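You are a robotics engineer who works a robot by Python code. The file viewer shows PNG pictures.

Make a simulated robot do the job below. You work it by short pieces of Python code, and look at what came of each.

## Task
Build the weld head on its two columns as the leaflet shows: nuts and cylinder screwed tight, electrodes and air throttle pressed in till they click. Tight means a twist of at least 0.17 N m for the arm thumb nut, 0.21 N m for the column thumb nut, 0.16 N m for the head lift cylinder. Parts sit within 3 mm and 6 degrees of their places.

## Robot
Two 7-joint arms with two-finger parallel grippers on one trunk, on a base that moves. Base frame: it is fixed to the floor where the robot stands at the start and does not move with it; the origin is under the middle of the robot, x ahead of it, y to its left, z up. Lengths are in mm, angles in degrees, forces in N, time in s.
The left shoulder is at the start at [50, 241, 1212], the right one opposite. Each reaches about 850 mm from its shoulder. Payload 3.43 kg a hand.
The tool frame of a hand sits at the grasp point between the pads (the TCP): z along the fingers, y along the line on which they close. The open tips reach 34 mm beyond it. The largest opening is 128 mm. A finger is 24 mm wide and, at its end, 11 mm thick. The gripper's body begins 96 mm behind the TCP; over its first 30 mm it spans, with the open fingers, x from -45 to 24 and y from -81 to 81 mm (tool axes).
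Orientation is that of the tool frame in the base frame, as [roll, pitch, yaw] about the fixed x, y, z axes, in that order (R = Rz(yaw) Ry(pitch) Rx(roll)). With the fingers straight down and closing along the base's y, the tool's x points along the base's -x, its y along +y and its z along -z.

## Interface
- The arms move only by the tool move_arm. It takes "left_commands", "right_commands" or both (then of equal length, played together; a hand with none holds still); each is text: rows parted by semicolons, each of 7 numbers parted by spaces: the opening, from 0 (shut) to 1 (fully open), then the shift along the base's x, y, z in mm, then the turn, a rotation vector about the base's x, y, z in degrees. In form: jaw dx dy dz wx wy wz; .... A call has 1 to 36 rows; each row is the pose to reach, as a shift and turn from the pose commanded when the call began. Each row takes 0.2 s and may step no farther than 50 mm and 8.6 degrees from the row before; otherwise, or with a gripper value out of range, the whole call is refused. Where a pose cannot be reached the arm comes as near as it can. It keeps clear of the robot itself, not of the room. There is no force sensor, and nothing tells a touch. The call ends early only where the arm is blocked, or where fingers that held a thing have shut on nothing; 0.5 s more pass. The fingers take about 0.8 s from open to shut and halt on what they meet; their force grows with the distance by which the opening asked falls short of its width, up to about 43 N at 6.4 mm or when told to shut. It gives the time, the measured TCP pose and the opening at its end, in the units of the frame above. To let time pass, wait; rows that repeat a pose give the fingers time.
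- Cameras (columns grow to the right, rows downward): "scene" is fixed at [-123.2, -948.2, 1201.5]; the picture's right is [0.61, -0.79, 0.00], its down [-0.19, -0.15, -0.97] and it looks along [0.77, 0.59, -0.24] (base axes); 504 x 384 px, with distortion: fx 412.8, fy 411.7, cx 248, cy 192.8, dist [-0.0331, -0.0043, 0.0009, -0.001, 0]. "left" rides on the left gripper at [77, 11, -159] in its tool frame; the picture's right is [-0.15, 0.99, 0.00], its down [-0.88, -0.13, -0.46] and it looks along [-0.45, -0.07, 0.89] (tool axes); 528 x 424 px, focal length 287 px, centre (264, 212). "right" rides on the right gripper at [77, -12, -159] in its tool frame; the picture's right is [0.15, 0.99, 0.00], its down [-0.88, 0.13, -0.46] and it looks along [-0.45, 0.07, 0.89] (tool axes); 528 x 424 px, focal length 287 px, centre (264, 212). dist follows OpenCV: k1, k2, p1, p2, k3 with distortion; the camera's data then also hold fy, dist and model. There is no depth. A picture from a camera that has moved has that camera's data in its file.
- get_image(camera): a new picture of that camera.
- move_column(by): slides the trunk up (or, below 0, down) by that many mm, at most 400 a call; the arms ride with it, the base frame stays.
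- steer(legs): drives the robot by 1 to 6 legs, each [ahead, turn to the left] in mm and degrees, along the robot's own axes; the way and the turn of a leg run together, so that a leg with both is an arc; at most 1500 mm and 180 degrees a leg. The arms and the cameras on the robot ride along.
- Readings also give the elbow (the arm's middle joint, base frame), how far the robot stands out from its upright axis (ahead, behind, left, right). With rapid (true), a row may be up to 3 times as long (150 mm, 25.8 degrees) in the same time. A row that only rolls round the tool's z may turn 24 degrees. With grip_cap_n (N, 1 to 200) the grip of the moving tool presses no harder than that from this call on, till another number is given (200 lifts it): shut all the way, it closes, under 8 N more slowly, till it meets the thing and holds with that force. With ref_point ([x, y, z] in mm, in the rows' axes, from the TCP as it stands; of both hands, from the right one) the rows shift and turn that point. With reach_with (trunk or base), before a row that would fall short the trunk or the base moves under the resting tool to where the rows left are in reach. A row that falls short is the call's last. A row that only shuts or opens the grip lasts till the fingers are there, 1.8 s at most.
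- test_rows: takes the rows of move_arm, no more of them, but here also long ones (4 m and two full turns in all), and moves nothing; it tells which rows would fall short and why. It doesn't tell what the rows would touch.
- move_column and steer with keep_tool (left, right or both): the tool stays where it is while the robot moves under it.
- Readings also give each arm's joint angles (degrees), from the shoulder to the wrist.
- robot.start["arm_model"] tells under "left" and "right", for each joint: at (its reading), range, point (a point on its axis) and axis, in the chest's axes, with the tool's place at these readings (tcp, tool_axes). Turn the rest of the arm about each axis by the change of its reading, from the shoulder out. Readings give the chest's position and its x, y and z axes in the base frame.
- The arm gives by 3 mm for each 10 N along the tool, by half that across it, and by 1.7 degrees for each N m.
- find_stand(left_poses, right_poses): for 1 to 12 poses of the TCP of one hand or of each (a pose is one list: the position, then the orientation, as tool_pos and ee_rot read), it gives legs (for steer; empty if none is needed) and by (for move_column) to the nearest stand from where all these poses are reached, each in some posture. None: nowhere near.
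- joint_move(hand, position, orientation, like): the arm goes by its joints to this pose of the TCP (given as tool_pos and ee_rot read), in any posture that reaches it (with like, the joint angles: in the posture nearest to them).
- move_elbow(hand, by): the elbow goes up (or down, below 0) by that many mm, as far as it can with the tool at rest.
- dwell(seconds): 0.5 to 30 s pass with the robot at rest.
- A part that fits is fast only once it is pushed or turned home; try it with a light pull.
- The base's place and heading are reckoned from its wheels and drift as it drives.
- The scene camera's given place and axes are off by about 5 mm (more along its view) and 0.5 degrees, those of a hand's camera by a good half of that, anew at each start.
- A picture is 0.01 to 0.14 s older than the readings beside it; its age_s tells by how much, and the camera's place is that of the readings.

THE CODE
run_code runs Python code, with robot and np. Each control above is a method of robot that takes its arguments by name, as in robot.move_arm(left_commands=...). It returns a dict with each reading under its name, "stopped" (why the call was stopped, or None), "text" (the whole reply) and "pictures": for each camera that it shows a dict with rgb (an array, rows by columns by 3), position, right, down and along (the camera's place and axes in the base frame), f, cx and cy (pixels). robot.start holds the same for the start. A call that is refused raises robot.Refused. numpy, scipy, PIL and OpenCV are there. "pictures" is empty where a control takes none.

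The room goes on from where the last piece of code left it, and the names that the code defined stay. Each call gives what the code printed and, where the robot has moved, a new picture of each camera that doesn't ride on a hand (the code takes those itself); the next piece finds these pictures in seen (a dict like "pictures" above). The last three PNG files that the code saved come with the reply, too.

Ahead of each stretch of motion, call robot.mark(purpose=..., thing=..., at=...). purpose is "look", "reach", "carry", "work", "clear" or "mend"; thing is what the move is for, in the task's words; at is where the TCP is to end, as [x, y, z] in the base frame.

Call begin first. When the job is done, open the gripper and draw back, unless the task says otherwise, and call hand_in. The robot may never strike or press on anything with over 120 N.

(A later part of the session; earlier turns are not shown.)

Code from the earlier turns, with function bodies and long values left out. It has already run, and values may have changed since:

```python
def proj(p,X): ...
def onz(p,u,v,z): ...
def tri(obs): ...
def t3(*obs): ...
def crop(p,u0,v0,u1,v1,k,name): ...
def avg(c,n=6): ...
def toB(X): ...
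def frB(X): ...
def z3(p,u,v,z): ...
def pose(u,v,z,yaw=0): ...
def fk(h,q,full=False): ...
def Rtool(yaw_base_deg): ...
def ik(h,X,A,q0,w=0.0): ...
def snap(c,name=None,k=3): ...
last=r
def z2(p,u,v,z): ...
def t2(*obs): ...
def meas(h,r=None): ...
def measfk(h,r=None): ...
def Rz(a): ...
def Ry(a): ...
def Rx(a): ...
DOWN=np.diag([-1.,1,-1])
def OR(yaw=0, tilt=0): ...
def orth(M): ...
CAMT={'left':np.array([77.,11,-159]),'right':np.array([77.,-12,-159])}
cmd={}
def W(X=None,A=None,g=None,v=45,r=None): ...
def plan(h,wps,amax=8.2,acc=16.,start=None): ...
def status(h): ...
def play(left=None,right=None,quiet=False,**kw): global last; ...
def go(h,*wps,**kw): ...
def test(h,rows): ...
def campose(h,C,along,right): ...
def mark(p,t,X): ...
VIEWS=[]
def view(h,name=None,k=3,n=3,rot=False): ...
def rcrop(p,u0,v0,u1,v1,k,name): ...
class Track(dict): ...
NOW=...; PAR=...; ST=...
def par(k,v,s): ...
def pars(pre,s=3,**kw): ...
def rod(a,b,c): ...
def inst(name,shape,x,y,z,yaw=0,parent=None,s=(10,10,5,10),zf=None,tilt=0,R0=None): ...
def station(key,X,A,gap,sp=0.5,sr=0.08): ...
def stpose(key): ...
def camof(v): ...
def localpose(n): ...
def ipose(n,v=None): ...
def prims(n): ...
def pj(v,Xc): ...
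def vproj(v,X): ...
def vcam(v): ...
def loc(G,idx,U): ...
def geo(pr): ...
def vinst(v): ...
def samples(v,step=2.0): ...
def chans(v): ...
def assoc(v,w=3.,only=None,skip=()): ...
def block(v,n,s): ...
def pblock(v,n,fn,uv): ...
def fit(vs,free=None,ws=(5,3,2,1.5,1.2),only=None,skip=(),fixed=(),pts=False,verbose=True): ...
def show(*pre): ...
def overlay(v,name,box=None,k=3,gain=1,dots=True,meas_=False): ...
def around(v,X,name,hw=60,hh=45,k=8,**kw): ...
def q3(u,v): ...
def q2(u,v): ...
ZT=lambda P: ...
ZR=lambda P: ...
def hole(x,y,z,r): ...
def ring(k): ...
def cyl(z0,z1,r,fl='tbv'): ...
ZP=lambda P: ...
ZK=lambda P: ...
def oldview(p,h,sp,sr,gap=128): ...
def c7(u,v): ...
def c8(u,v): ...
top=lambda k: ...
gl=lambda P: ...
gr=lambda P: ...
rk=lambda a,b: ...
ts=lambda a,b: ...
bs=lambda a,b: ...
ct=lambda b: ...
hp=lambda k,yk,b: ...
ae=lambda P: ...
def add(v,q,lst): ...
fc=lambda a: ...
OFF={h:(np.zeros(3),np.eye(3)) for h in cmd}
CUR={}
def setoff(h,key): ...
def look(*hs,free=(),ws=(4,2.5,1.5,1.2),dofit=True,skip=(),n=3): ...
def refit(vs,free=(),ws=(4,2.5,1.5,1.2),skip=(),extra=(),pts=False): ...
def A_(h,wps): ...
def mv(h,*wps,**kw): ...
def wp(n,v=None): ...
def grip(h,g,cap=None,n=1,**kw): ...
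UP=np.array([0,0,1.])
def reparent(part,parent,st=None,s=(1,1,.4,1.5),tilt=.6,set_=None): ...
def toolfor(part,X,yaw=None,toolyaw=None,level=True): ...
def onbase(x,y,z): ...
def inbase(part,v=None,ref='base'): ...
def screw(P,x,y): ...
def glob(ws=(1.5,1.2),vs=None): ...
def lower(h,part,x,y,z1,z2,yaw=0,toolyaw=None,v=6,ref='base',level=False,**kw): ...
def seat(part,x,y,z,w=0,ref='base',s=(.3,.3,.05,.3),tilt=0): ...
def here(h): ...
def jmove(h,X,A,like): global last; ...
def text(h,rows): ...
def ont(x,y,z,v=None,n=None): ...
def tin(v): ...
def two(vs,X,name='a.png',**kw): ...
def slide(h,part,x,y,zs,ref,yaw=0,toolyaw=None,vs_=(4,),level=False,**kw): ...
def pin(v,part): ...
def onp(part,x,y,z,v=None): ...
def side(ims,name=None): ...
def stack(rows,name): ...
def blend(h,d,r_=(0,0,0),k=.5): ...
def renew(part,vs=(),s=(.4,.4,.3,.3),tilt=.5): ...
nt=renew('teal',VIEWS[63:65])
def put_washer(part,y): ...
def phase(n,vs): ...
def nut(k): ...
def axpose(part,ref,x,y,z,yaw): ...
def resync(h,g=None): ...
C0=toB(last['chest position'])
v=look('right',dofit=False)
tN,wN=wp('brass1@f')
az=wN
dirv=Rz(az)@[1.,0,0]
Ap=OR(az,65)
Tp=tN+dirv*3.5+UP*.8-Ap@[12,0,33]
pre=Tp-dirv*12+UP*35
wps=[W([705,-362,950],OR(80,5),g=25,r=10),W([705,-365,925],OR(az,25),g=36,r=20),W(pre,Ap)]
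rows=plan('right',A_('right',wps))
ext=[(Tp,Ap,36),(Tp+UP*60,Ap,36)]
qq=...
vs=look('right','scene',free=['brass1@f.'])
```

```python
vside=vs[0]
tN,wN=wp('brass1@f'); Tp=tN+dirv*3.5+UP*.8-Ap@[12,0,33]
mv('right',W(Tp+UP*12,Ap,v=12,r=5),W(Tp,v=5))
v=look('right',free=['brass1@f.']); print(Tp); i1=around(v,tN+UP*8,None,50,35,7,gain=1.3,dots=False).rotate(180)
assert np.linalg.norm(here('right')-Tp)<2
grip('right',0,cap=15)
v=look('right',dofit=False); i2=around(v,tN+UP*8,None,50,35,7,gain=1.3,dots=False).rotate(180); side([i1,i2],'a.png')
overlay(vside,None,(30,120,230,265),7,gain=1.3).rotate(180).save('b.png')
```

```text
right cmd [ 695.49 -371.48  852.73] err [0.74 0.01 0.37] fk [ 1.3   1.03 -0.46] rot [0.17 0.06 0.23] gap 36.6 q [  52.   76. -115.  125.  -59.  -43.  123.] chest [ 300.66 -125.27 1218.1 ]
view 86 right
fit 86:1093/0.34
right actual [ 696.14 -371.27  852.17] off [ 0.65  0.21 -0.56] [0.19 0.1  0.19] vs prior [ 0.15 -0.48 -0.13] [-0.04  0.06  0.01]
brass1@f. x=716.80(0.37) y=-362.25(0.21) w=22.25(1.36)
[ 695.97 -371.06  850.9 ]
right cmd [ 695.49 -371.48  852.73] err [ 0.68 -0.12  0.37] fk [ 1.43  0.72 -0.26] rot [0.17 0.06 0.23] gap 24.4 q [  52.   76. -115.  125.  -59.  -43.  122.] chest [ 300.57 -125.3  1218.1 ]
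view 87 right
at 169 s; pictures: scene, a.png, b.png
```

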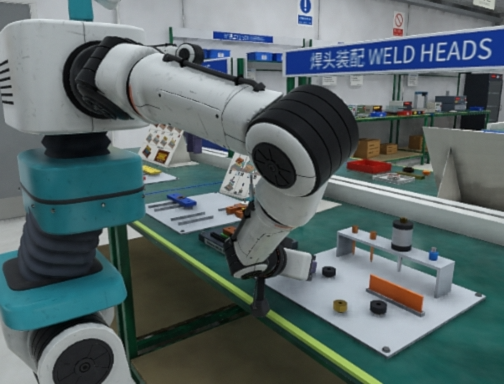

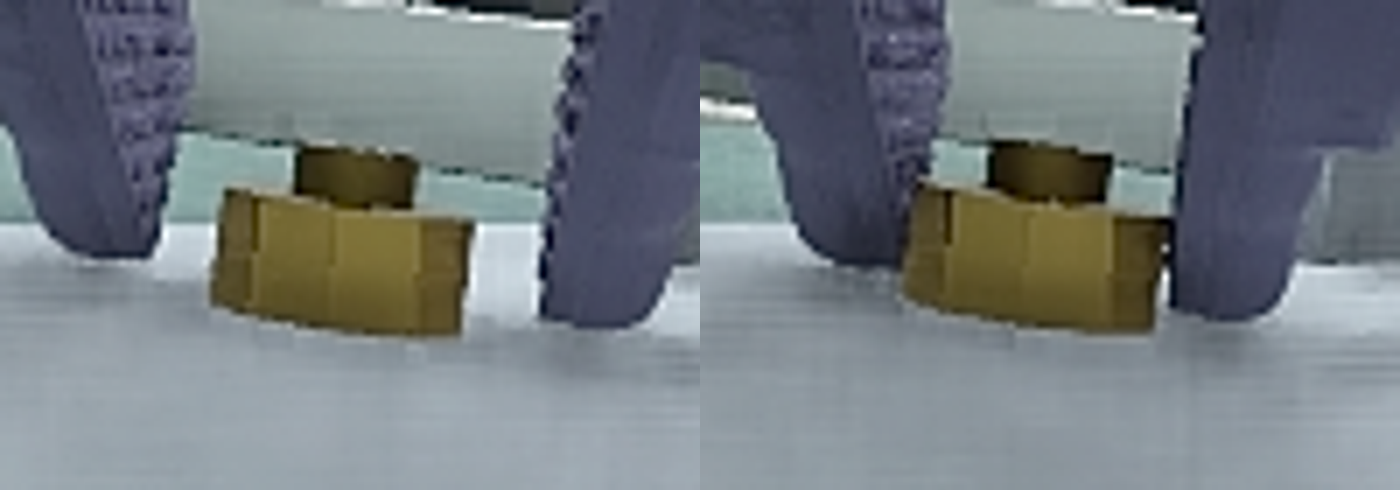

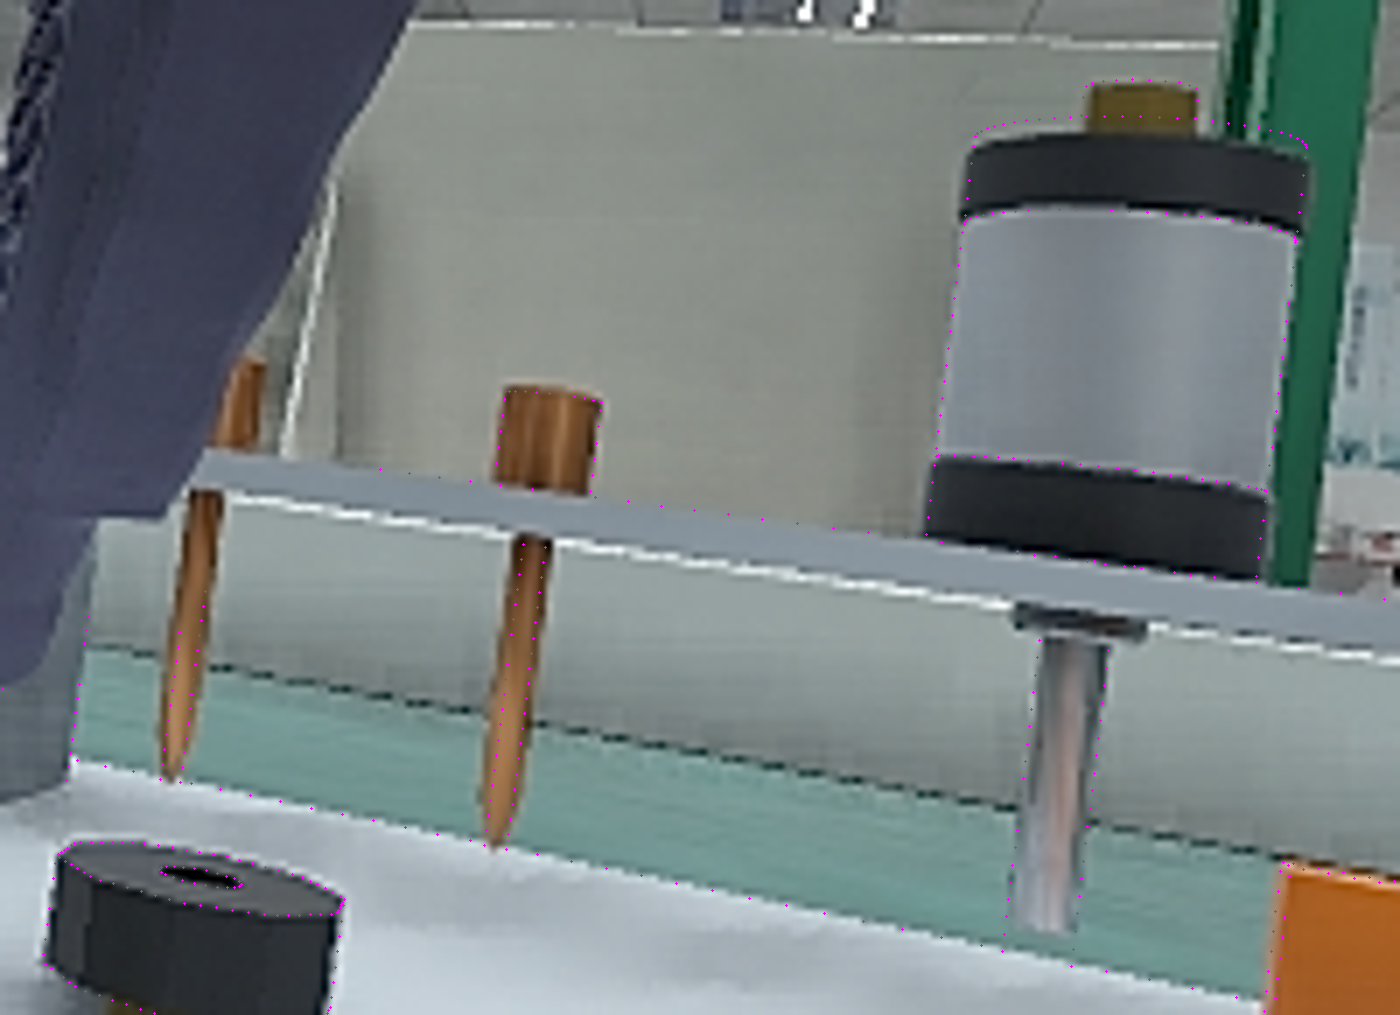

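```python
o=NOW['brass1']; n=reparent('brass1','right',set_={'y':0},s=(1,.3,1,3),tilt=10); par(n+'.w',0,3); par(n+'.ry',65,10); par(n+'.rx',0,2)
v['inst']=list(NOW.values()); refit(v,[n+'.'])
mv('right',W(here('right')+UP*12,v=6))
n2=renew('brass1',s=(2,.3,2,3),tilt=10)
v=look('right',free=[n2+'.']); around(v,tN+UP*18,None,50,35,9,gain=1.3).rotate(180).save('a.png')
```

```text
brass1@41 [-15.     0.03 -31.72] -2.6
fit 87:1111/0.34
right actual [ 696.04 -371.31  851.78] off [ 0.55  0.17 -0.95] [0.15 0.09 0.17] vs prior [-0.01 -0.3  -0.63] [-0.03  0.08  0.  ]
brass1@41. x=-14.72(0.26) y=-0.06(0.13) z=-30.88(0.65) w=0.26(2.48) rx=-0.17(0.54) ry=65.07(0.43)
right cmd [ 695.49 -371.48  864.73] err [-0.04  0.19 -1.23] fk [ 0.99  0.9  -1.23] rot [0.14 0.15 0.13] gap 24.4 q [  53.   78. -115.  127.  -57.  -42.  121.] chest [ 300.57 -125.3  1218.1 ]
view 88 right
fit 88:1174/0.33
right actual [ 695.63 -371.26  862.87] off [ 0.15  0.23 -1.85] [0.14 0.16 0.18] vs prior [-0.04 -0.37 -0.48] [-0.    0.05  0.03]
brass1@42. x=-15.36(0.33) y=-0.05(0.14) z=-29.35(0.81) w=0.55(2.47) rx=0.21(0.55) ry=65.52(0.45)
at 170 s; pictures: scene, a.png
```

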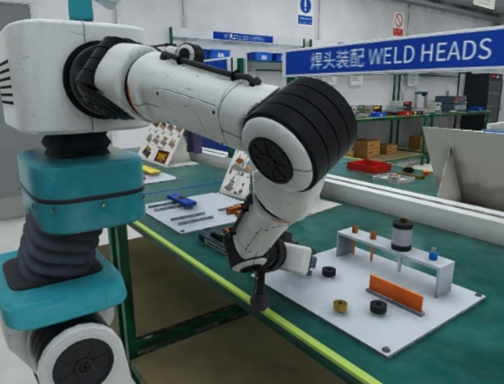

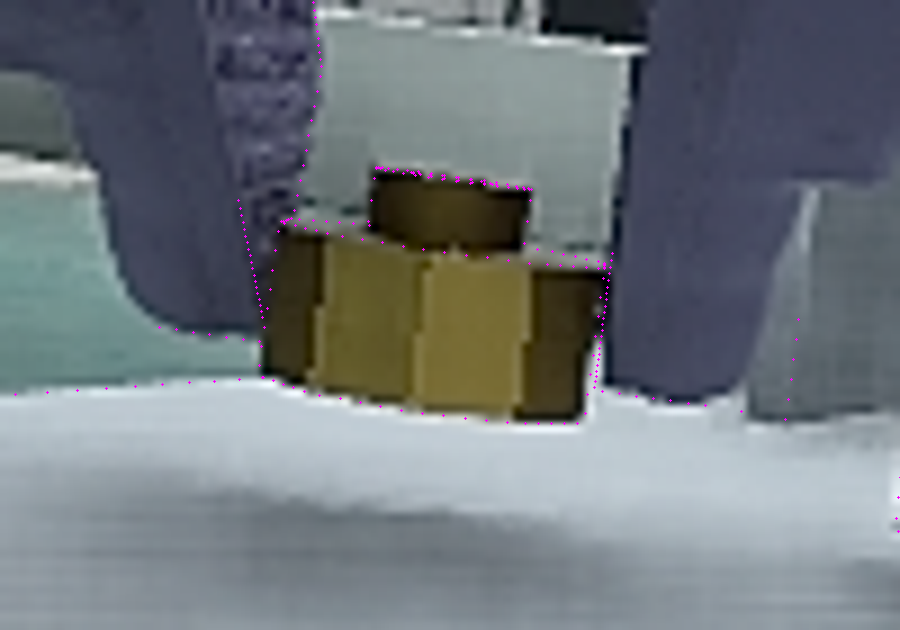

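```python
X0=here('right'); Aq=OR(az,68)@Rz(-180); Tq=np.array([702,-375,PAR['zt']+1.2])-Aq@[-12,0,33]
mark('mend','arm thumb nut',Tq)
OFF['right']=(np.array([.4,.2,-1.1]),OFF['right'][1])
rows=plan('right',A_('right',[W(X0+UP*27,Ap@Rz(-25),v=40,r=5),W(X0+[-6,-6,30],OR(az,65)@Rz(-90),r=3),W(X0+[-12,-12,27],OR(az,65)@Rz(-150),r=5),W(Tq+UP*12,Aq,v=40,r=4),W(Tq,v=5)]))
r=robot.test_rows(right_commands=text('right',rows)); print(len(rows),r['text']); assert 'every row' in r['text']
play(right=rows)
n3=renew('brass1',s=(2,.3,2,3),tilt=10)
vs=look('right','scene',free=[n3+'.']); R_,t=ipose(n3,vs[0]); print(t,R_[:,2],Tq)
side([around(vs[0],t,None,60,45,6,gain=1.3),around(vs[1],t,None,40,30,9)],'a.png')
```

```text
28 every row is in reach
right cmd [ 677.57 -385.4   851.06] err [ 0.37  1.22 -0.76] fk [-0.11  0.65 -0.42] rot [ 0.25  0.09 -0.14] gap 24.4 q [  52.   77. -121.  123.  -69.  -48.  -50.] chest [ 299.79 -125.85 1220.4 ]
view 89 right
fit 89:1305/0.25 90:589/0.17
right actual [ 678.   -384.89  850.82] off [ 0.42  0.51 -0.24] [ 0.24  0.11 -0.02] vs prior [0.91 0.07 0.63] [ 0.   -0.    0.02]
brass1@43. x=-15.40(0.32) y=-0.09(0.13) z=-29.18(0.83) w=0.77(2.47) rx=0.19(0.54) ry=65.40(0.50)
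[ 708.22 -372.09  854.22] [-0.67 -0.28 -0.69] [ 677.97 -385.2   849.96]
at 176 s; pictures: scene, a.png
```

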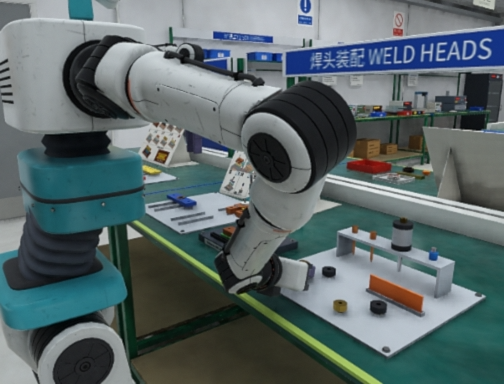

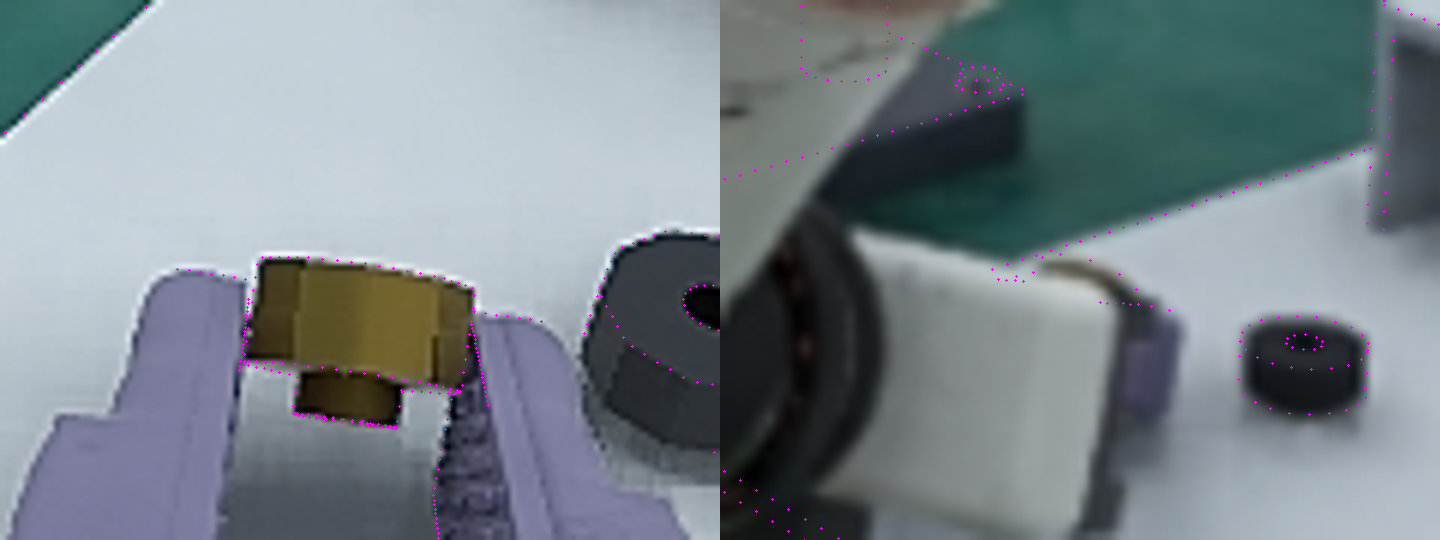

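```python
grip('right',30); NOW.pop('brass1')
v=look('right'); around(v,[700,-375,835],'a.png',70,55,8,gain=1.3,dots=False)
```

```text
right cmd [ 677.57 -385.4   851.06] err [ 0.15  1.26 -0.86] fk [ 0.1   0.64 -0.04] rot [-0.04 -0.36 -0.05] gap 30.0 q [  52.   77. -121.  123.  -69.  -49.  -50.] chest [ 299.67 -125.78 1220.4 ]
view 91 right
fit 91:1310/0.27
right actual [ 677.47 -384.92  849.88] off [-0.1   0.48 -1.18] [-0.06 -0.31 -0.05] vs prior [ 0.36  0.31 -0.66] [-0.02  0.03  0.01]
at 177 s; pictures: scene, a.png
```

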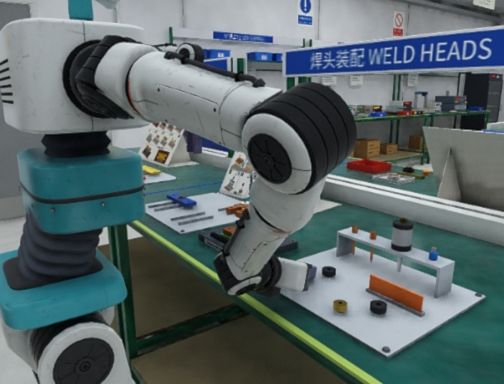

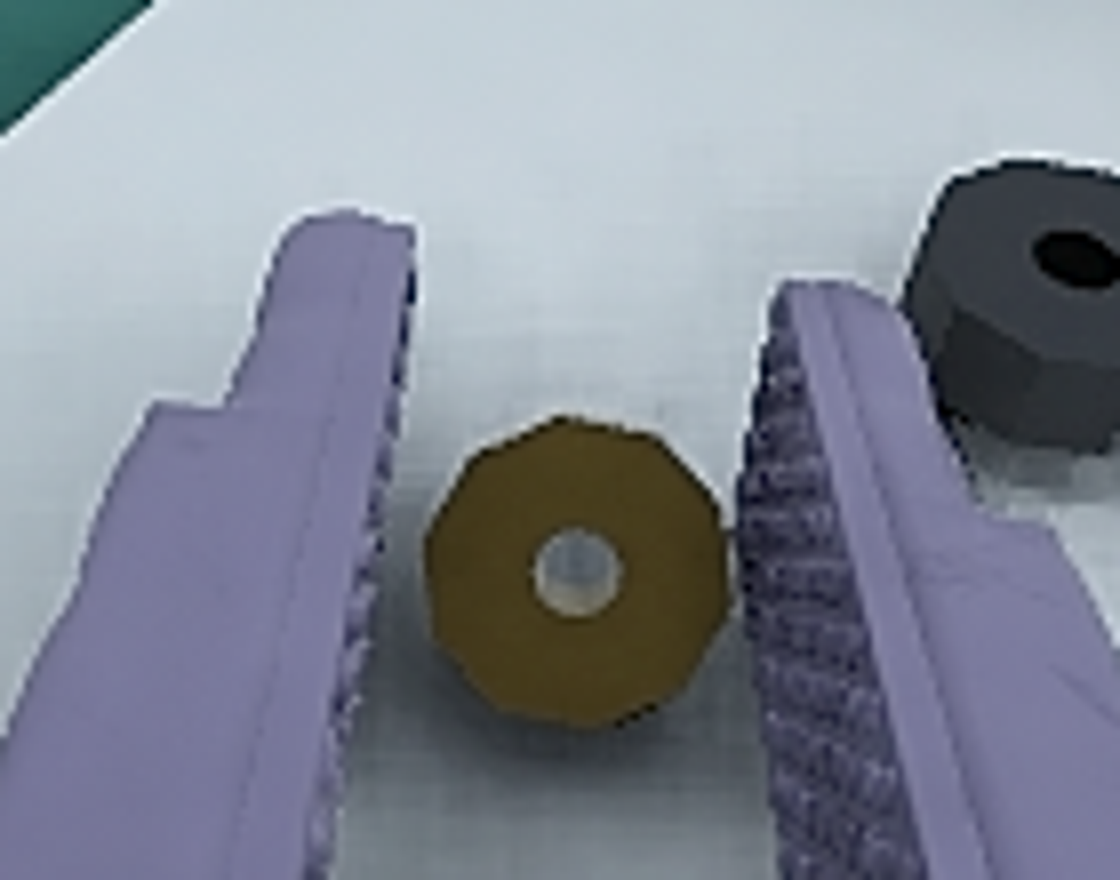

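```python
v=look('right')
side_=np.cross(UP,-dirv)   # axis that leans the top toward the hand
ax=rod(*(side_*38))@UP
ctop=onz(vcam(v),*(np.array(vproj(v,[700,-375,835])[0]-[70,55]).astype(int)+np.array([578,572])/8-.5),PAR['zt']+16.2)
o_=ctop-ax*11
inst('brass1@lean','brass',*o_,az-12,s=(3,3,1,15),tilt=8); par('brass1@lean.rx',side_[0]*38,8); par('brass1@lean.ry',side_[1]*38,8)
v['inst']=list(NOW.values()); fit([v],free=['brass1@lean.'],only=['brass1'],ws=(2,1.5,1.2)); show('brass1@lean.')
R_,t=ipose('brass1@lean'); ax=R_[:,2]; print(t,ax,np.degrees(np.arccos(ax[2])),np.degrees(np.arctan2(-ax[1],-ax[0])))
d=camof(v)[1]-t; d/=np.linalg.norm(d); print('sight',d,np.degrees(np.arccos(d[2])),np.degrees(np.arctan2(-d[1],-d[0])))
around(v,t,'a.png',30,30,14,gain=1.5)
```

```text
view 92 right
fit 92:1310/0.27
right actual [ 677.47 -384.92  849.88] off [-0.11  0.48 -1.18] [-0.06 -0.31 -0.05] vs prior [ 0.36  0.31 -0.65] [-0.02  0.03  0.01]
fit 92:85/0.19
brass1@lean. x=688.66(0.40) y=-381.16(0.24) z=833.29(0.44) w=0.46(0.89) rx=14.24(1.31) ry=-36.92(1.46)
[ 688.66 -381.16  833.29] [-0.59 -0.23  0.77] 39.570078706146894 21.086604814565394
sight [-0.64 -0.19  0.75] 41.665097580871205 16.28512338612064
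at 177 s; pictures: a.png
```

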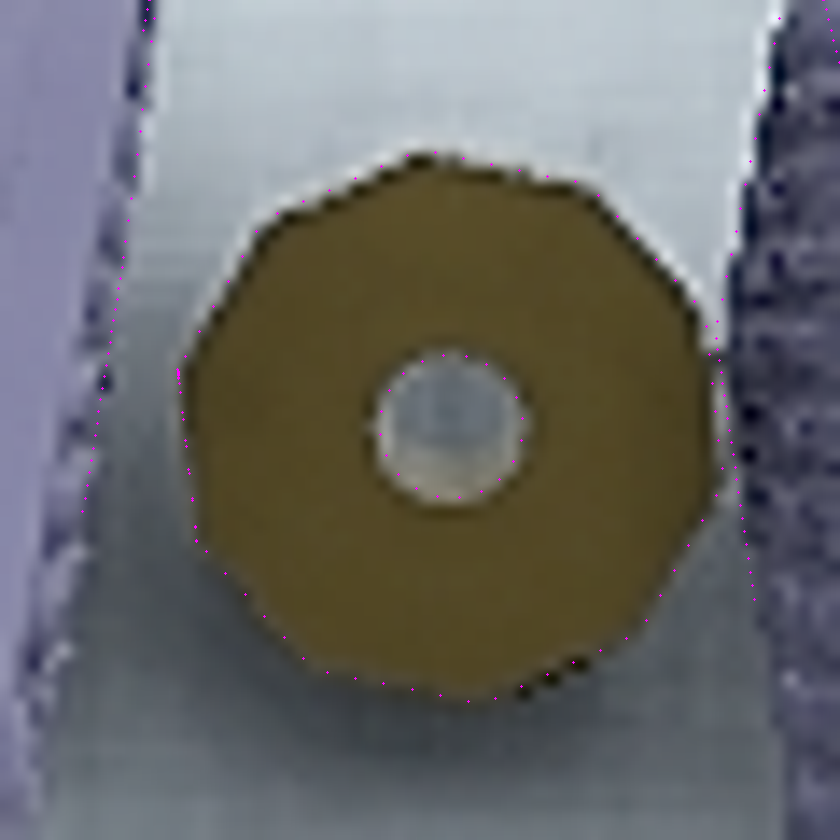

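```python
Ag=OR(21,39)@Rz(-180); axg=-Ag[:,2]
t0_=t+d*((PAR['zt']+7.6)-t[2])/d[2]
Tg=t0_+axg*34.2
print(Tg,(Tg+Ag@[-12,0,33])[2]-PAR['zt'])
mark('mend','arm thumb nut',Tg)
OFF['right']=(np.array([.2,.45,-.8]),rod(.1,0,0))
X0=here('right')
rows=plan('right',A_('right',[W(Tg+UP*9,Ag,g=35,v=40,r=3),W(Tg,v=4)]))
fut=[(Tg+UP*20,Ag,0),(np.array([700,-350,900.]),OR(21,15)@Rz(-180),0),(np.array([710,-300,985.]),OR(215),0),(np.array([732,-167,980.]),OR(235),0)]
r=robot.test_rows(right_commands=text('right',rows+fut)); print(len(rows),r['text']); assert 'every row' in r['text']
print([round((X+OFF['right'][0]+A@[-12,0,33])[2]-PAR['zt'],1) for X,A,g in rows])
play(right=rows)
v0=v; v=look('right',dofit=False); refit(v,['brass1@lean.'],extra=[v0]); around(v,t,'a.png',40,30,10,gain=1.5)
Rt,tt=stpose(CUR['right']); R_,t=ipose('brass1@lean'); print('in hand',(Rt@DOWN).T@(t-tt),np.degrees((Rt@DOWN).T@R_[:,2]))
```

```text
[ 668.92 -388.77  859.45] 0.9807304611504151
9 every row is in reach
[np.float64(1.8), np.float64(2.6), np.float64(4.1), np.float64(6.1), np.float64(8.3), np.float64(8.7), np.float64(7.9), np.float64(4.3), np.float64(1.0)]
right cmd [ 668.72 -389.22  860.25] err [0.56 0.2  0.65] fk [0.24 0.22 0.54] rot [0.17 0.03 0.16] gap 35.9 q [  72.   83. -118.  137.   10.  -40. -109.] chest [ 299.67 -125.78 1220.4 ]
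view 93 right
fit 93:748/0.24 92:1355/0.26
right actual [ 668.99 -388.86  860.19] off [ 0.26  0.35 -0.06] [0.18 0.03 0.11] vs prior [ 0.21  0.32 -0.45] [-0.01  0.   -0.03]
brass1@lean. x=689.20(0.11) y=-382.57(0.11) z=832.98(0.16) w=-2.06(0.82) rx=5.55(0.70) ry=-38.50(0.66)
in hand [  0.71   1.44 -34.44] [-0.8  -8.1  56.71]
at 179 s; pictures: scene, a.png
```

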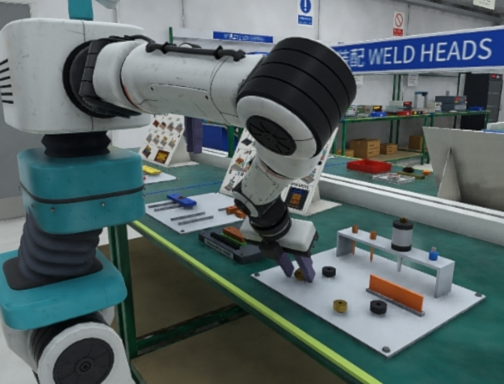

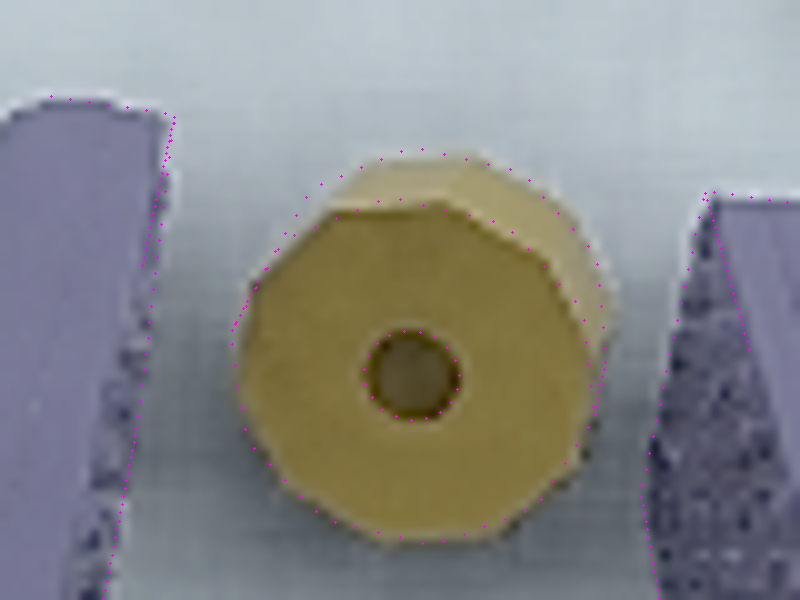

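```python
v0['inst'].remove('brass1@lean')
vs=look('right','scene',dofit=False); v=vs[0]
par('brass1@lean.rx',0,10); par('brass1@lean.ry',-38,5); par('brass1@lean.z',PAR['zt']+7.6,.3); par('brass1@lean.w',-8,15)
refit([v],['brass1@lean.'],ws=(3,2,1.5,1.2,1.2)); VIEWS[93]['inst'].remove('brass1@lean')
R_,t=ipose('brass1@lean'); ax=R_[:,2]; print(t,np.degrees(np.arccos(ax[2])),np.degrees(np.arctan2(-ax[1],-ax[0])))
Rt,tt=stpose(CUR['right']); print('in hand',(Rt@DOWN).T@(t-tt),np.degrees((Rt@DOWN).T@R_[:,2]))
side([around(v,t,None,40,30,10,gain=1.5),around(vs[1],t,None,25,20,14,dots=False)],'a.png')
```

```text
view 94 right
fit 94:733/0.21
right actual [ 669.   -388.9   860.19] off [ 0.27  0.32 -0.06] [0.19 0.03 0.11] vs prior [ 0.22  0.29 -0.46] [-0.    0.01 -0.03]
brass1@lean. x=689.44(0.11) y=-383.22(0.12) z=832.77(0.26) w=-20.11(0.91) rx=2.30(0.80) ry=-39.37(0.46)
[ 689.44 -383.22  832.77] 39.435525671144966 3.336902888219941
in hand [  0.85   2.11 -34.6 ] [ -0.91 -11.18  56.19]
at 179 s; pictures: a.png
```

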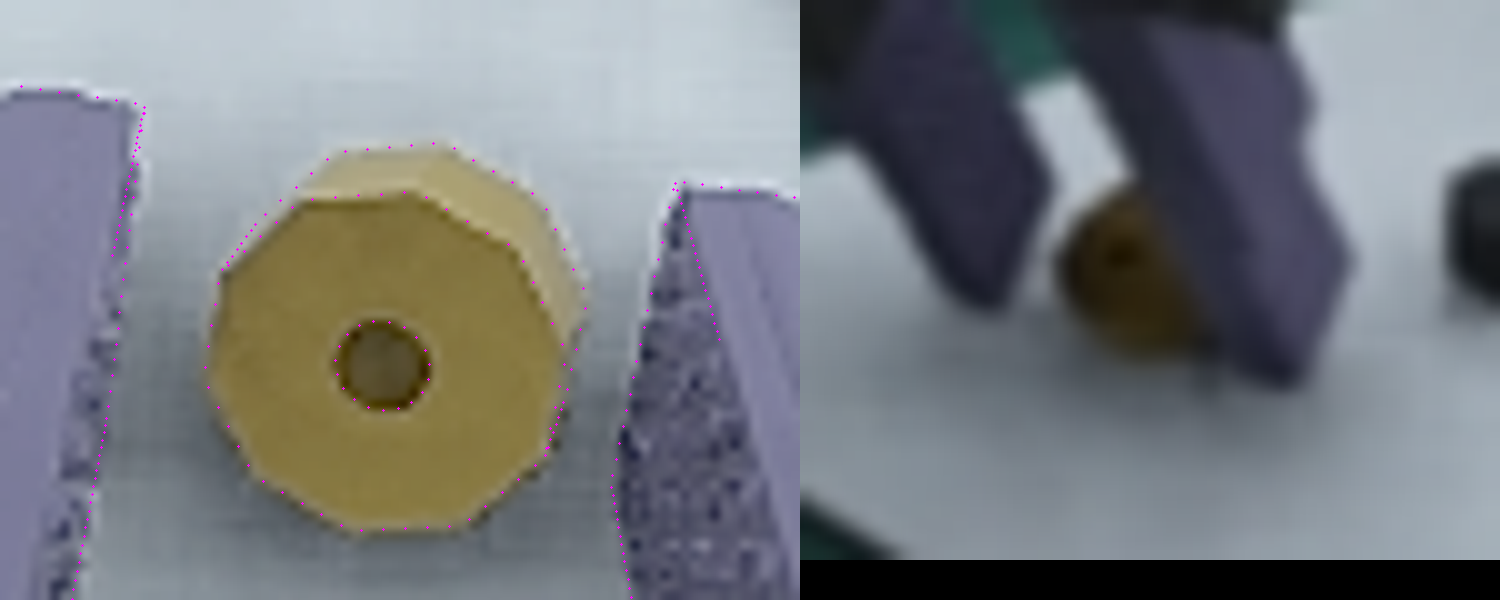

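```python
Ag=OR(3.5,39.3)@Rz(-180); Tg=t-Ag[:,2]*34.2
OFF['right']=(np.array([.25,.35,-.4]),rod(.1,0,0))
mark('mend','arm thumb nut',Tg)
rows=plan('right',A_('right',[W((here('right')+Tg)/2+UP*1.5,OR(12,39.2)@Rz(-180),r=1),W(Tg,Ag)]))
r=robot.test_rows(right_commands=text('right',rows)); print(len(rows),r['text']); assert 'every row' in r['text']
play(right=rows)
n=renew('brass1',s=(2,2,.3,15),tilt=8)
v=look('right',free=[n+'.'],ws=(3,2,1.5,1.2,1.2)); around(v,t,'a.png',40,30,10,gain=1.5)
R_,t=ipose(n); Rt,tt=stpose(CUR['right']); print('in hand',(Rt@DOWN).T@(t-tt),np.degrees((Rt@DOWN).T@R_[:,2]))
```

```text
5 every row is in reach
right cmd [ 667.57 -384.89  859.63] err [ 0.03 -0.36  0.07] fk [ 0.01 -0.06  1.36] rot [ 0.12 -0.3   0.  ] gap 35.7 q [  69.   73. -118.  140.    3.  -63.  -86.] chest [ 299.45 -125.74 1220.  ]
view 96 right
fit 96:717/0.22
right actual [ 667.26 -384.75  859.54] off [-0.31  0.14 -0.09] [ 0.07 -0.21  0.21] vs prior [ 0.27  0.47 -1.04] [-0.02  0.06  0.19]
brass1@44. x=689.49(0.11) y=-383.24(0.10) z=832.62(0.25) w=-19.55(0.83) rx=2.13(0.58) ry=-39.43(0.46)
in hand [ -0.05  -0.09 -34.95] [-0.02 -0.36 57.29]
at 180 s; pictures: scene, a.png
```

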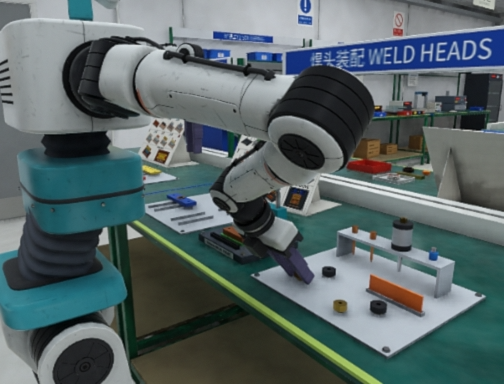

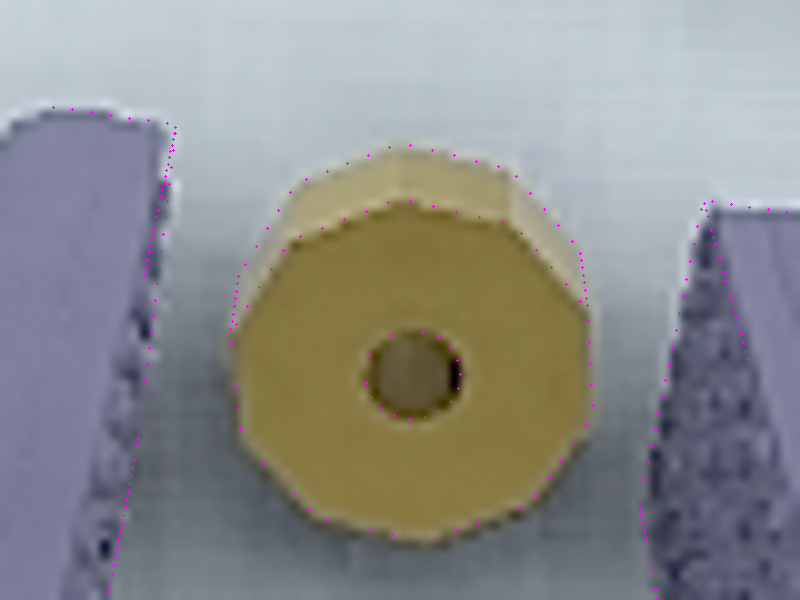

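```python
grip('right',0,cap=15)
n=reparent('brass1','right',set_={'y':0},s=(1,.3,.5,10),tilt=4)
v=look('right',free=[n+'.']); i1=around(v,onp('brass1',0,0,5),None,40,30,8,gain=1.5)
mark('carry','arm thumb nut',ont(-44,-22,85))
rows=plan('right',A_('right',[W(here('right')+UP*12,v=10,r=5),W([695,-370,882],OR(195))]))
r=robot.test_rows(right_commands=text('right',rows)); print(len(rows),r['text']); assert 'every row' in r['text']
play(right=rows)
n=renew('brass1',s=(1,.3,.5,10),tilt=4)
vs=look('right','scene',free=[n+'.']); side([i1,around(vs[0],onp('brass1',0,0,5),None,40,30,8,gain=1.5),around(vs[1],onp('brass1',0,0,5),None,12,20,12,gain=1.5,dots=False)],'a.png')
```

```text
right cmd [ 667.57 -384.89  859.63] err [0.27 0.24 0.07] fk [-0.57  1.19  0.94] rot [ 0.18 -0.1   0.06] gap 22.5 q [  69.   73. -118.  140.    3.  -63.  -86.] chest [ 299.39 -125.55 1220.  ]
brass1@45 [ -0.05  -0.09 -34.95] 156.85
view 97 right
fit 97:685/0.23
right actual [ 667.47 -384.18  859.8 ] off [-0.1   0.71  0.17] [ 0.18 -0.02  0.04] vs prior [ 0.67  0.09 -0.32] [-0.01  0.04 -0.06]
brass1@45. x=0.04(0.17) y=-0.03(0.13) z=-35.10(0.36) w=157.58(0.94) rx=0.23(0.75) ry=0.10(0.47)
9 every row is in reach
right cmd [ 695.1  -370.71  881.83] err [ 0.97  1.8  -1.93] fk [0.72 0.84 0.08] rot [-0.11 -0.09 -0.06] gap 22.5 q [  89.   56. -109.  116.   81.  -73. -133.] chest [ 299.86 -125.72 1220.  ]
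view 98 right
fit 98:561/0.18 99:681/0.14
right actual [ 695.22 -370.17  880.74] off [ 0.12  0.53 -1.1 ] [-0.05 -0.12 -0.09] vs prior [-0.21 -0.12 -0.63] [ 0.02 -0.01  0.03]
brass1@46. x=0.12(0.14) y=0.04(0.14) z=-35.23(0.25) w=157.59(0.96) rx=0.49(0.77) ry=-0.03(0.50)
at 184 s; pictures: scene, a.png
```

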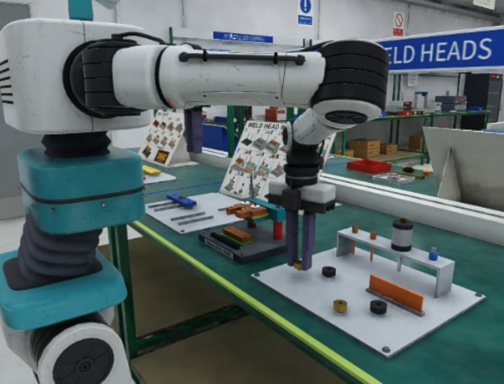

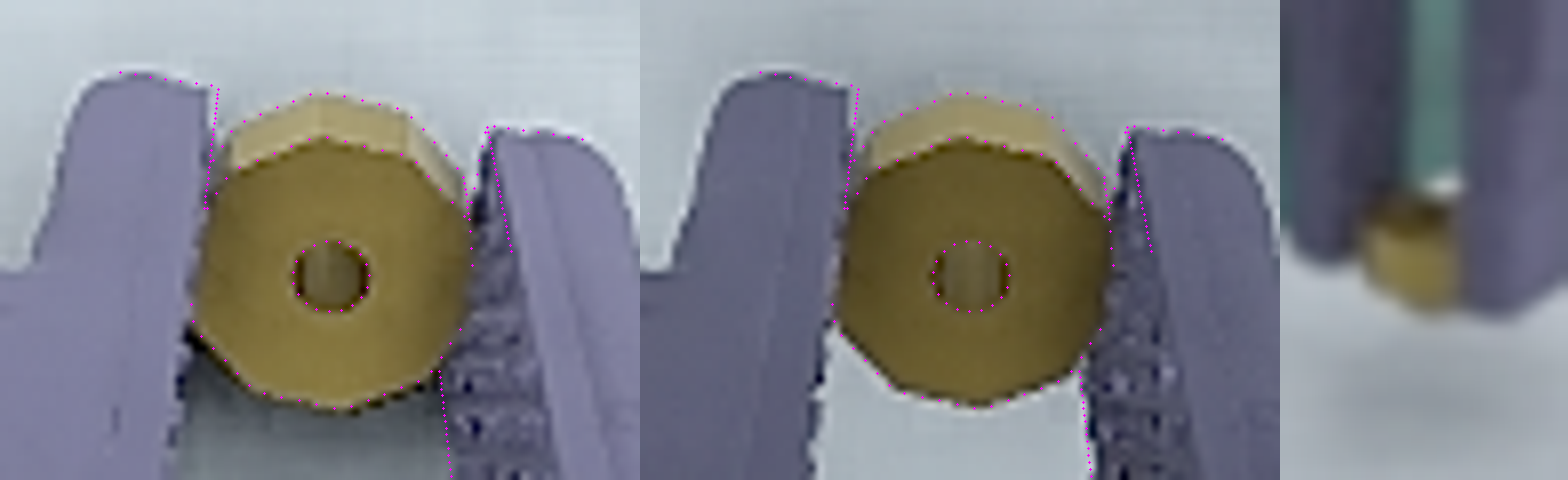

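```python
T,A=axpose('brass1',nt,-44,-22,56,232)
mark('carry','arm thumb nut',T-UP*8)
OFF['right']=(np.array([0,.5,-.5]),rod(0,0,0))
rows=plan('right',A_('right',[W([705,-310,T[2]+8],OR(212),v=28,r=45),W(T+UP*14,A,v=28,r=7),W(T,v=8)]),acc=10)
r=robot.test_rows(right_commands=text('right',rows)); print(r['text']); assert 'every row' in r['text']
play(right=rows)
vs=look('right','left','scene',free=[n+'.']); inbase('brass1',ref=nt)
def three(vs,X,name='a.png',dots=True): side([around(vs[0],X,None,60,60,5,dots=dots,gain=1.3),around(vs[1],X,None,28,37,8,dots=dots,gain=1.3),around(vs[2],X,None,15,18,16,gain=1.5,dots=False)],name)
three(vs,ont(-44,-22,50))
```

```text
every row is in reach
right cmd [ 730.97 -167.09  980.49] err [0.12 0.04 0.61] fk [-0.42  0.29  0.36] rot [0.01 0.04 0.22] gap 22.5 q [  98.   20. -100.  100.   95.  -82. -153.] chest [ 299.67 -125.78 1220.4 ]
view 100 right
view 101 left
fit 100:1270/0.19 101:1353/0.18 102:716/0.14
right actual [ 731.27 -166.71  980.44] off [ 0.3   0.39 -0.06] [-0.01 -0.06  0.2 ] vs prior [ 0.99  0.58 -0.3 ] [ 0.01 -0.03  0.  ]
left actual [ 714.64  105.97 1060.2 ] off [ 0.53 -0.2   0.26] [-0.01 -0.03  0.01] vs prior [ 0.16  0.08 -0.12] [-0.01 -0.    0.03]
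brass1@46. x=-0.03(0.11) y=0.01(0.12) z=-35.03(0.24) w=156.85(1.05) rx=0.30(0.83) ry=0.40(0.52)
brass1 in teal@31 [-43.58 -21.98  56.64] yaw 29.05 lean [-0.54 -0.12]
at 187 s; pictures: scene, a.png
```

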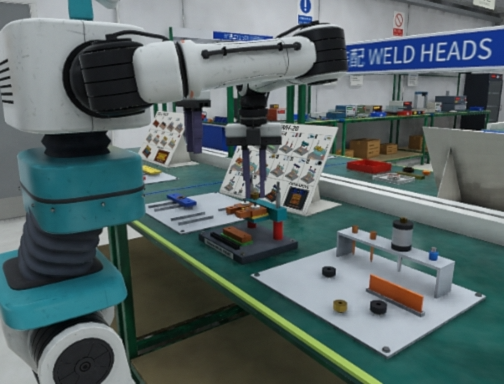

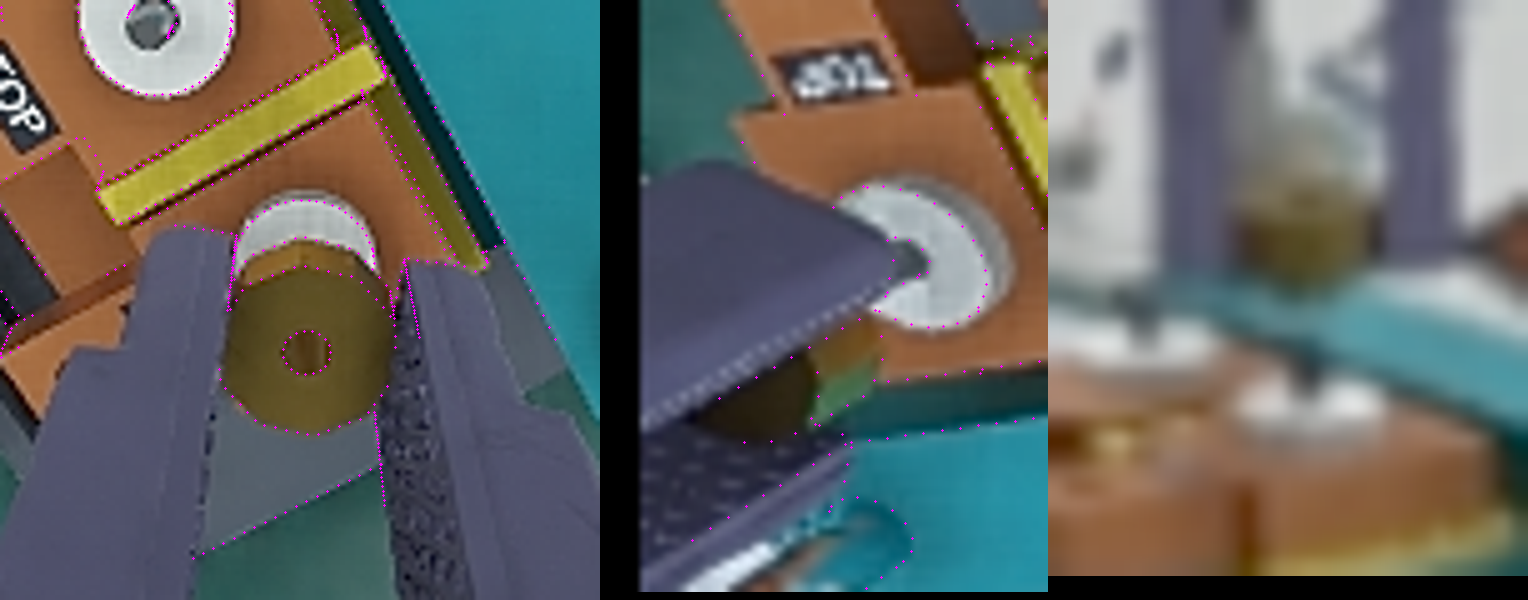

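```python
def nutlook(part,ref,scene=False,pic=None,X=None):
    n=renew(part,s=(.4,.3,.4,10),tilt=2)
    vs=look(*(('right','left','scene') if scene else ('right','left')),free=[n+'.']); p=inbase(part,ref=ref)
    Rb,tb=ipose(ref); print('TCP in ref',Rb.T@(stpose(CUR['right'])[1]-tb),'cmd',Rb.T@(cmd['right']['X']-tb))
    X=onp(part,0,0,3) if X is None else X
    if pic: (three if scene else two)(vs,X,pic)
    return vs,p
T1,A=axpose('brass1',nt,-44,-22,53,232); T,A=axpose('brass1',nt,-44,-22,48,232)
mv('right',W(T1,A,v=3,r=1),W(T,v=2))
vs,p=nutlook('brass1',nt,True,'a.png')
```

```text
right cmd [ 730.77 -167.12  971.85] err [ 0.35 -0.03 -0.85] fk [0.69 0.4  0.38] rot [-0.12 -0.18  0.42] gap 22.5 q [  97.   20. -100.  100.   94.  -81. -153.] chest [ 299.76 -125.75 1220.4 ]
view 103 right
view 104 left
fit 103:1257/0.19 104:1338/0.18 105:717/0.14
right actual [ 731.61 -166.75  970.98] off [ 0.84  0.37 -0.87] [-0.05 -0.09  0.35] vs prior [ 0.83  0.33 -0.73] [ 0.06  0.07 -0.03]
left actual [ 714.71  106.   1060.14] off [ 0.6  -0.17  0.2 ] [-0.01 -0.02  0.02] vs prior [ 0.17  0.05 -0.16] [-0.01  0.    0.03]
brass1@47. x=-0.07(0.12) y=0.03(0.16) z=-34.84(0.24) w=157.08(1.08) rx=0.48(0.90) ry=0.19(0.56)
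brass1 in teal@31 [-43.42 -22.03  47.37] yaw 29.24 lean [-0.53  0.17]
TCP in ref [-43.5  -22.04  82.21] cmd [-44.33 -22.41  83.1 ]
at 188 s; pictures: scene, a.png
```

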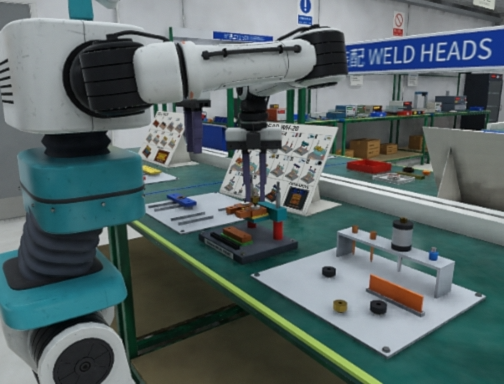

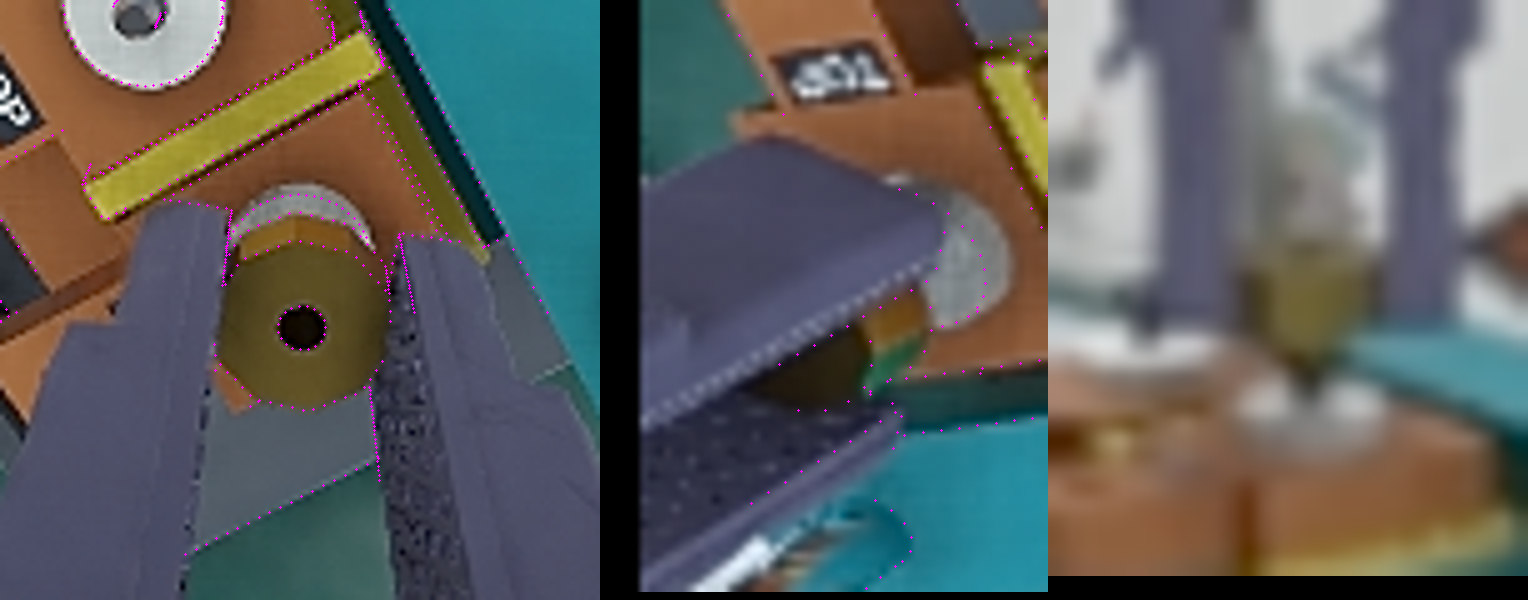

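```python
OFF['right']=(np.array([.75,.37,-.6]),rod(0,-.05,.3))
T,A=axpose('brass1',nt,-44,-22,43.5,232)
mv('right',W(T,A,v=2))
vs,p=nutlook('brass1',nt,True,'a.png')
```

```text
right cmd [ 730.38 -167.12  967.7 ] err [ 0.83 -0.32  0.5 ] fk [0.46 0.43 1.  ] rot [-0.05 -0.09 -0.18] gap 22.5 q [  96.   20. -100.  100.   93.  -81. -153.] chest [ 299.48 -125.84 1220.5 ]
view 106 right
view 107 left
fit 106:1257/0.20 107:1320/0.18 108:716/0.15
right actual [ 731.25 -166.82  967.43] off [ 0.87  0.3  -0.27] [-0.03  0.03 -0.07] vs prior [ 0.76  0.13 -0.74] [0.02 0.09 0.03]
left actual [ 714.54  106.06 1060.18] off [ 0.44 -0.11  0.24] [-0.02 -0.04  0.01] vs prior [ 0.19  0.2  -0.3 ] [-0.01  0.03  0.03]
brass1@48. x=-0.09(0.12) y=-0.02(0.16) z=-34.81(0.24) w=158.13(1.18) rx=0.39(0.92) ry=-0.27(0.56)
brass1 in teal@31 [-43.95 -22.04  43.86] yaw 29.76 lean [-0.06  0.49]
TCP in ref [-43.94 -22.1   78.67] cmd [-44.8  -22.4   78.95]
at 189 s; pictures: scene, a.png
```

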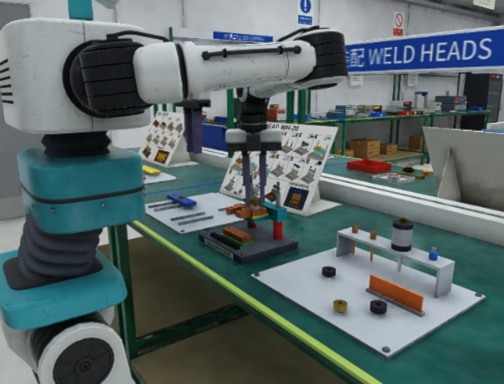

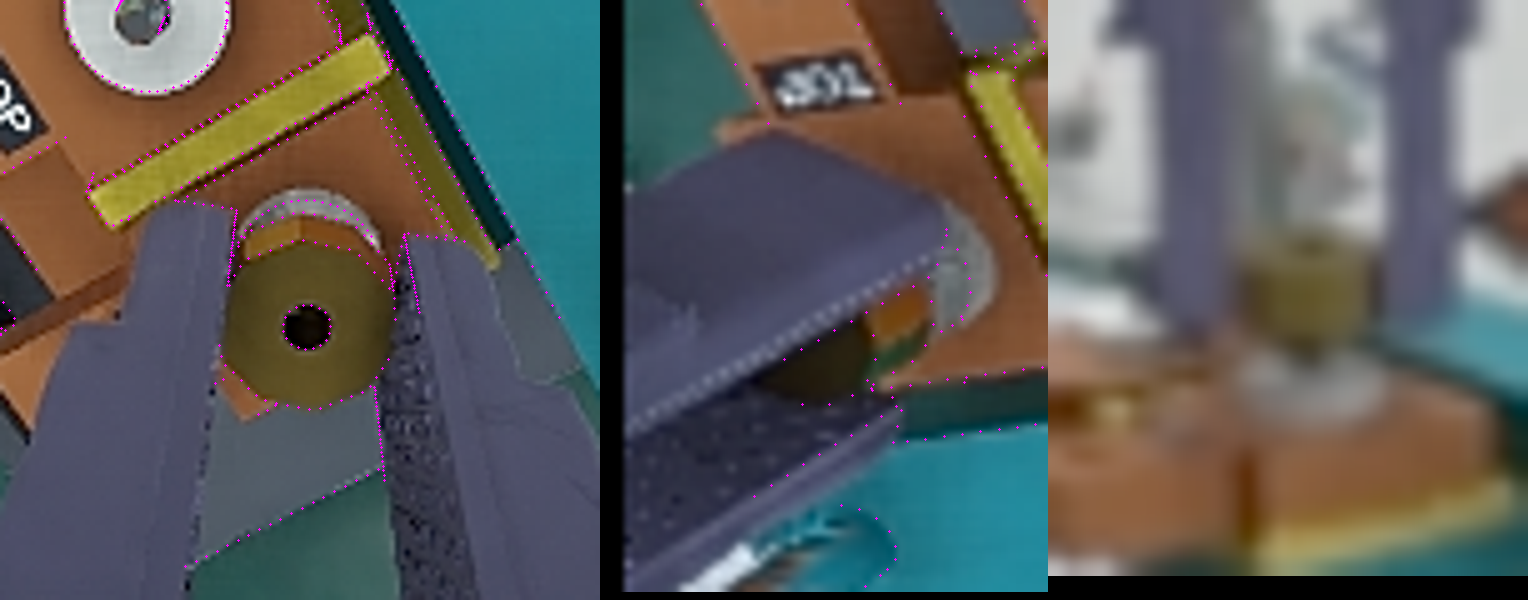

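```python
OFF['right']=(np.array([.85,.33,-.4]),rod(0,0,.1))
T,A=axpose('brass1',nt,-44,-22,40.7,232)
mv('right',W(T,A,v=2))
vs,p=nutlook('brass1',nt,False)
```

```text
right cmd [ 730.36 -167.13  964.67] err [ 0.75 -0.33  3.53] fk [-0.22  0.19  2.98] rot [ 0.09 -0.02  0.22] gap 22.5 q [  96.   20. -100.  100.   93.  -81. -153.] chest [ 298.68 -125.98 1219.9 ]
view 109 right
view 110 left
fit 109:1257/0.20 110:1321/0.18
right actual [ 731.15 -166.88  967.33] off [0.79 0.25 2.65] [ 0.01 -0.03 -0.1 ] vs prior [ 1.07  0.21 -0.14] [-0.01  0.07 -0.33]
left actual [ 714.22  105.9  1060.36] off [ 0.12 -0.27  0.42] [-0.   -0.07  0.02] vs prior [ 0.51  0.23 -0.12] [-0.02  0.04  0.01]
brass1@49. x=-0.13(0.12) y=-0.04(0.16) z=-34.68(0.24) w=157.45(1.15) rx=0.08(0.89) ry=-0.29(0.57)
brass1 in teal@31 [-43.97 -22.04  43.89] yaw 29.25 lean [0.09 0.27]
TCP in ref [-44.04 -22.17  78.56] cmd [-44.88 -22.41  75.93]
at 190 s; pictures: scene
```

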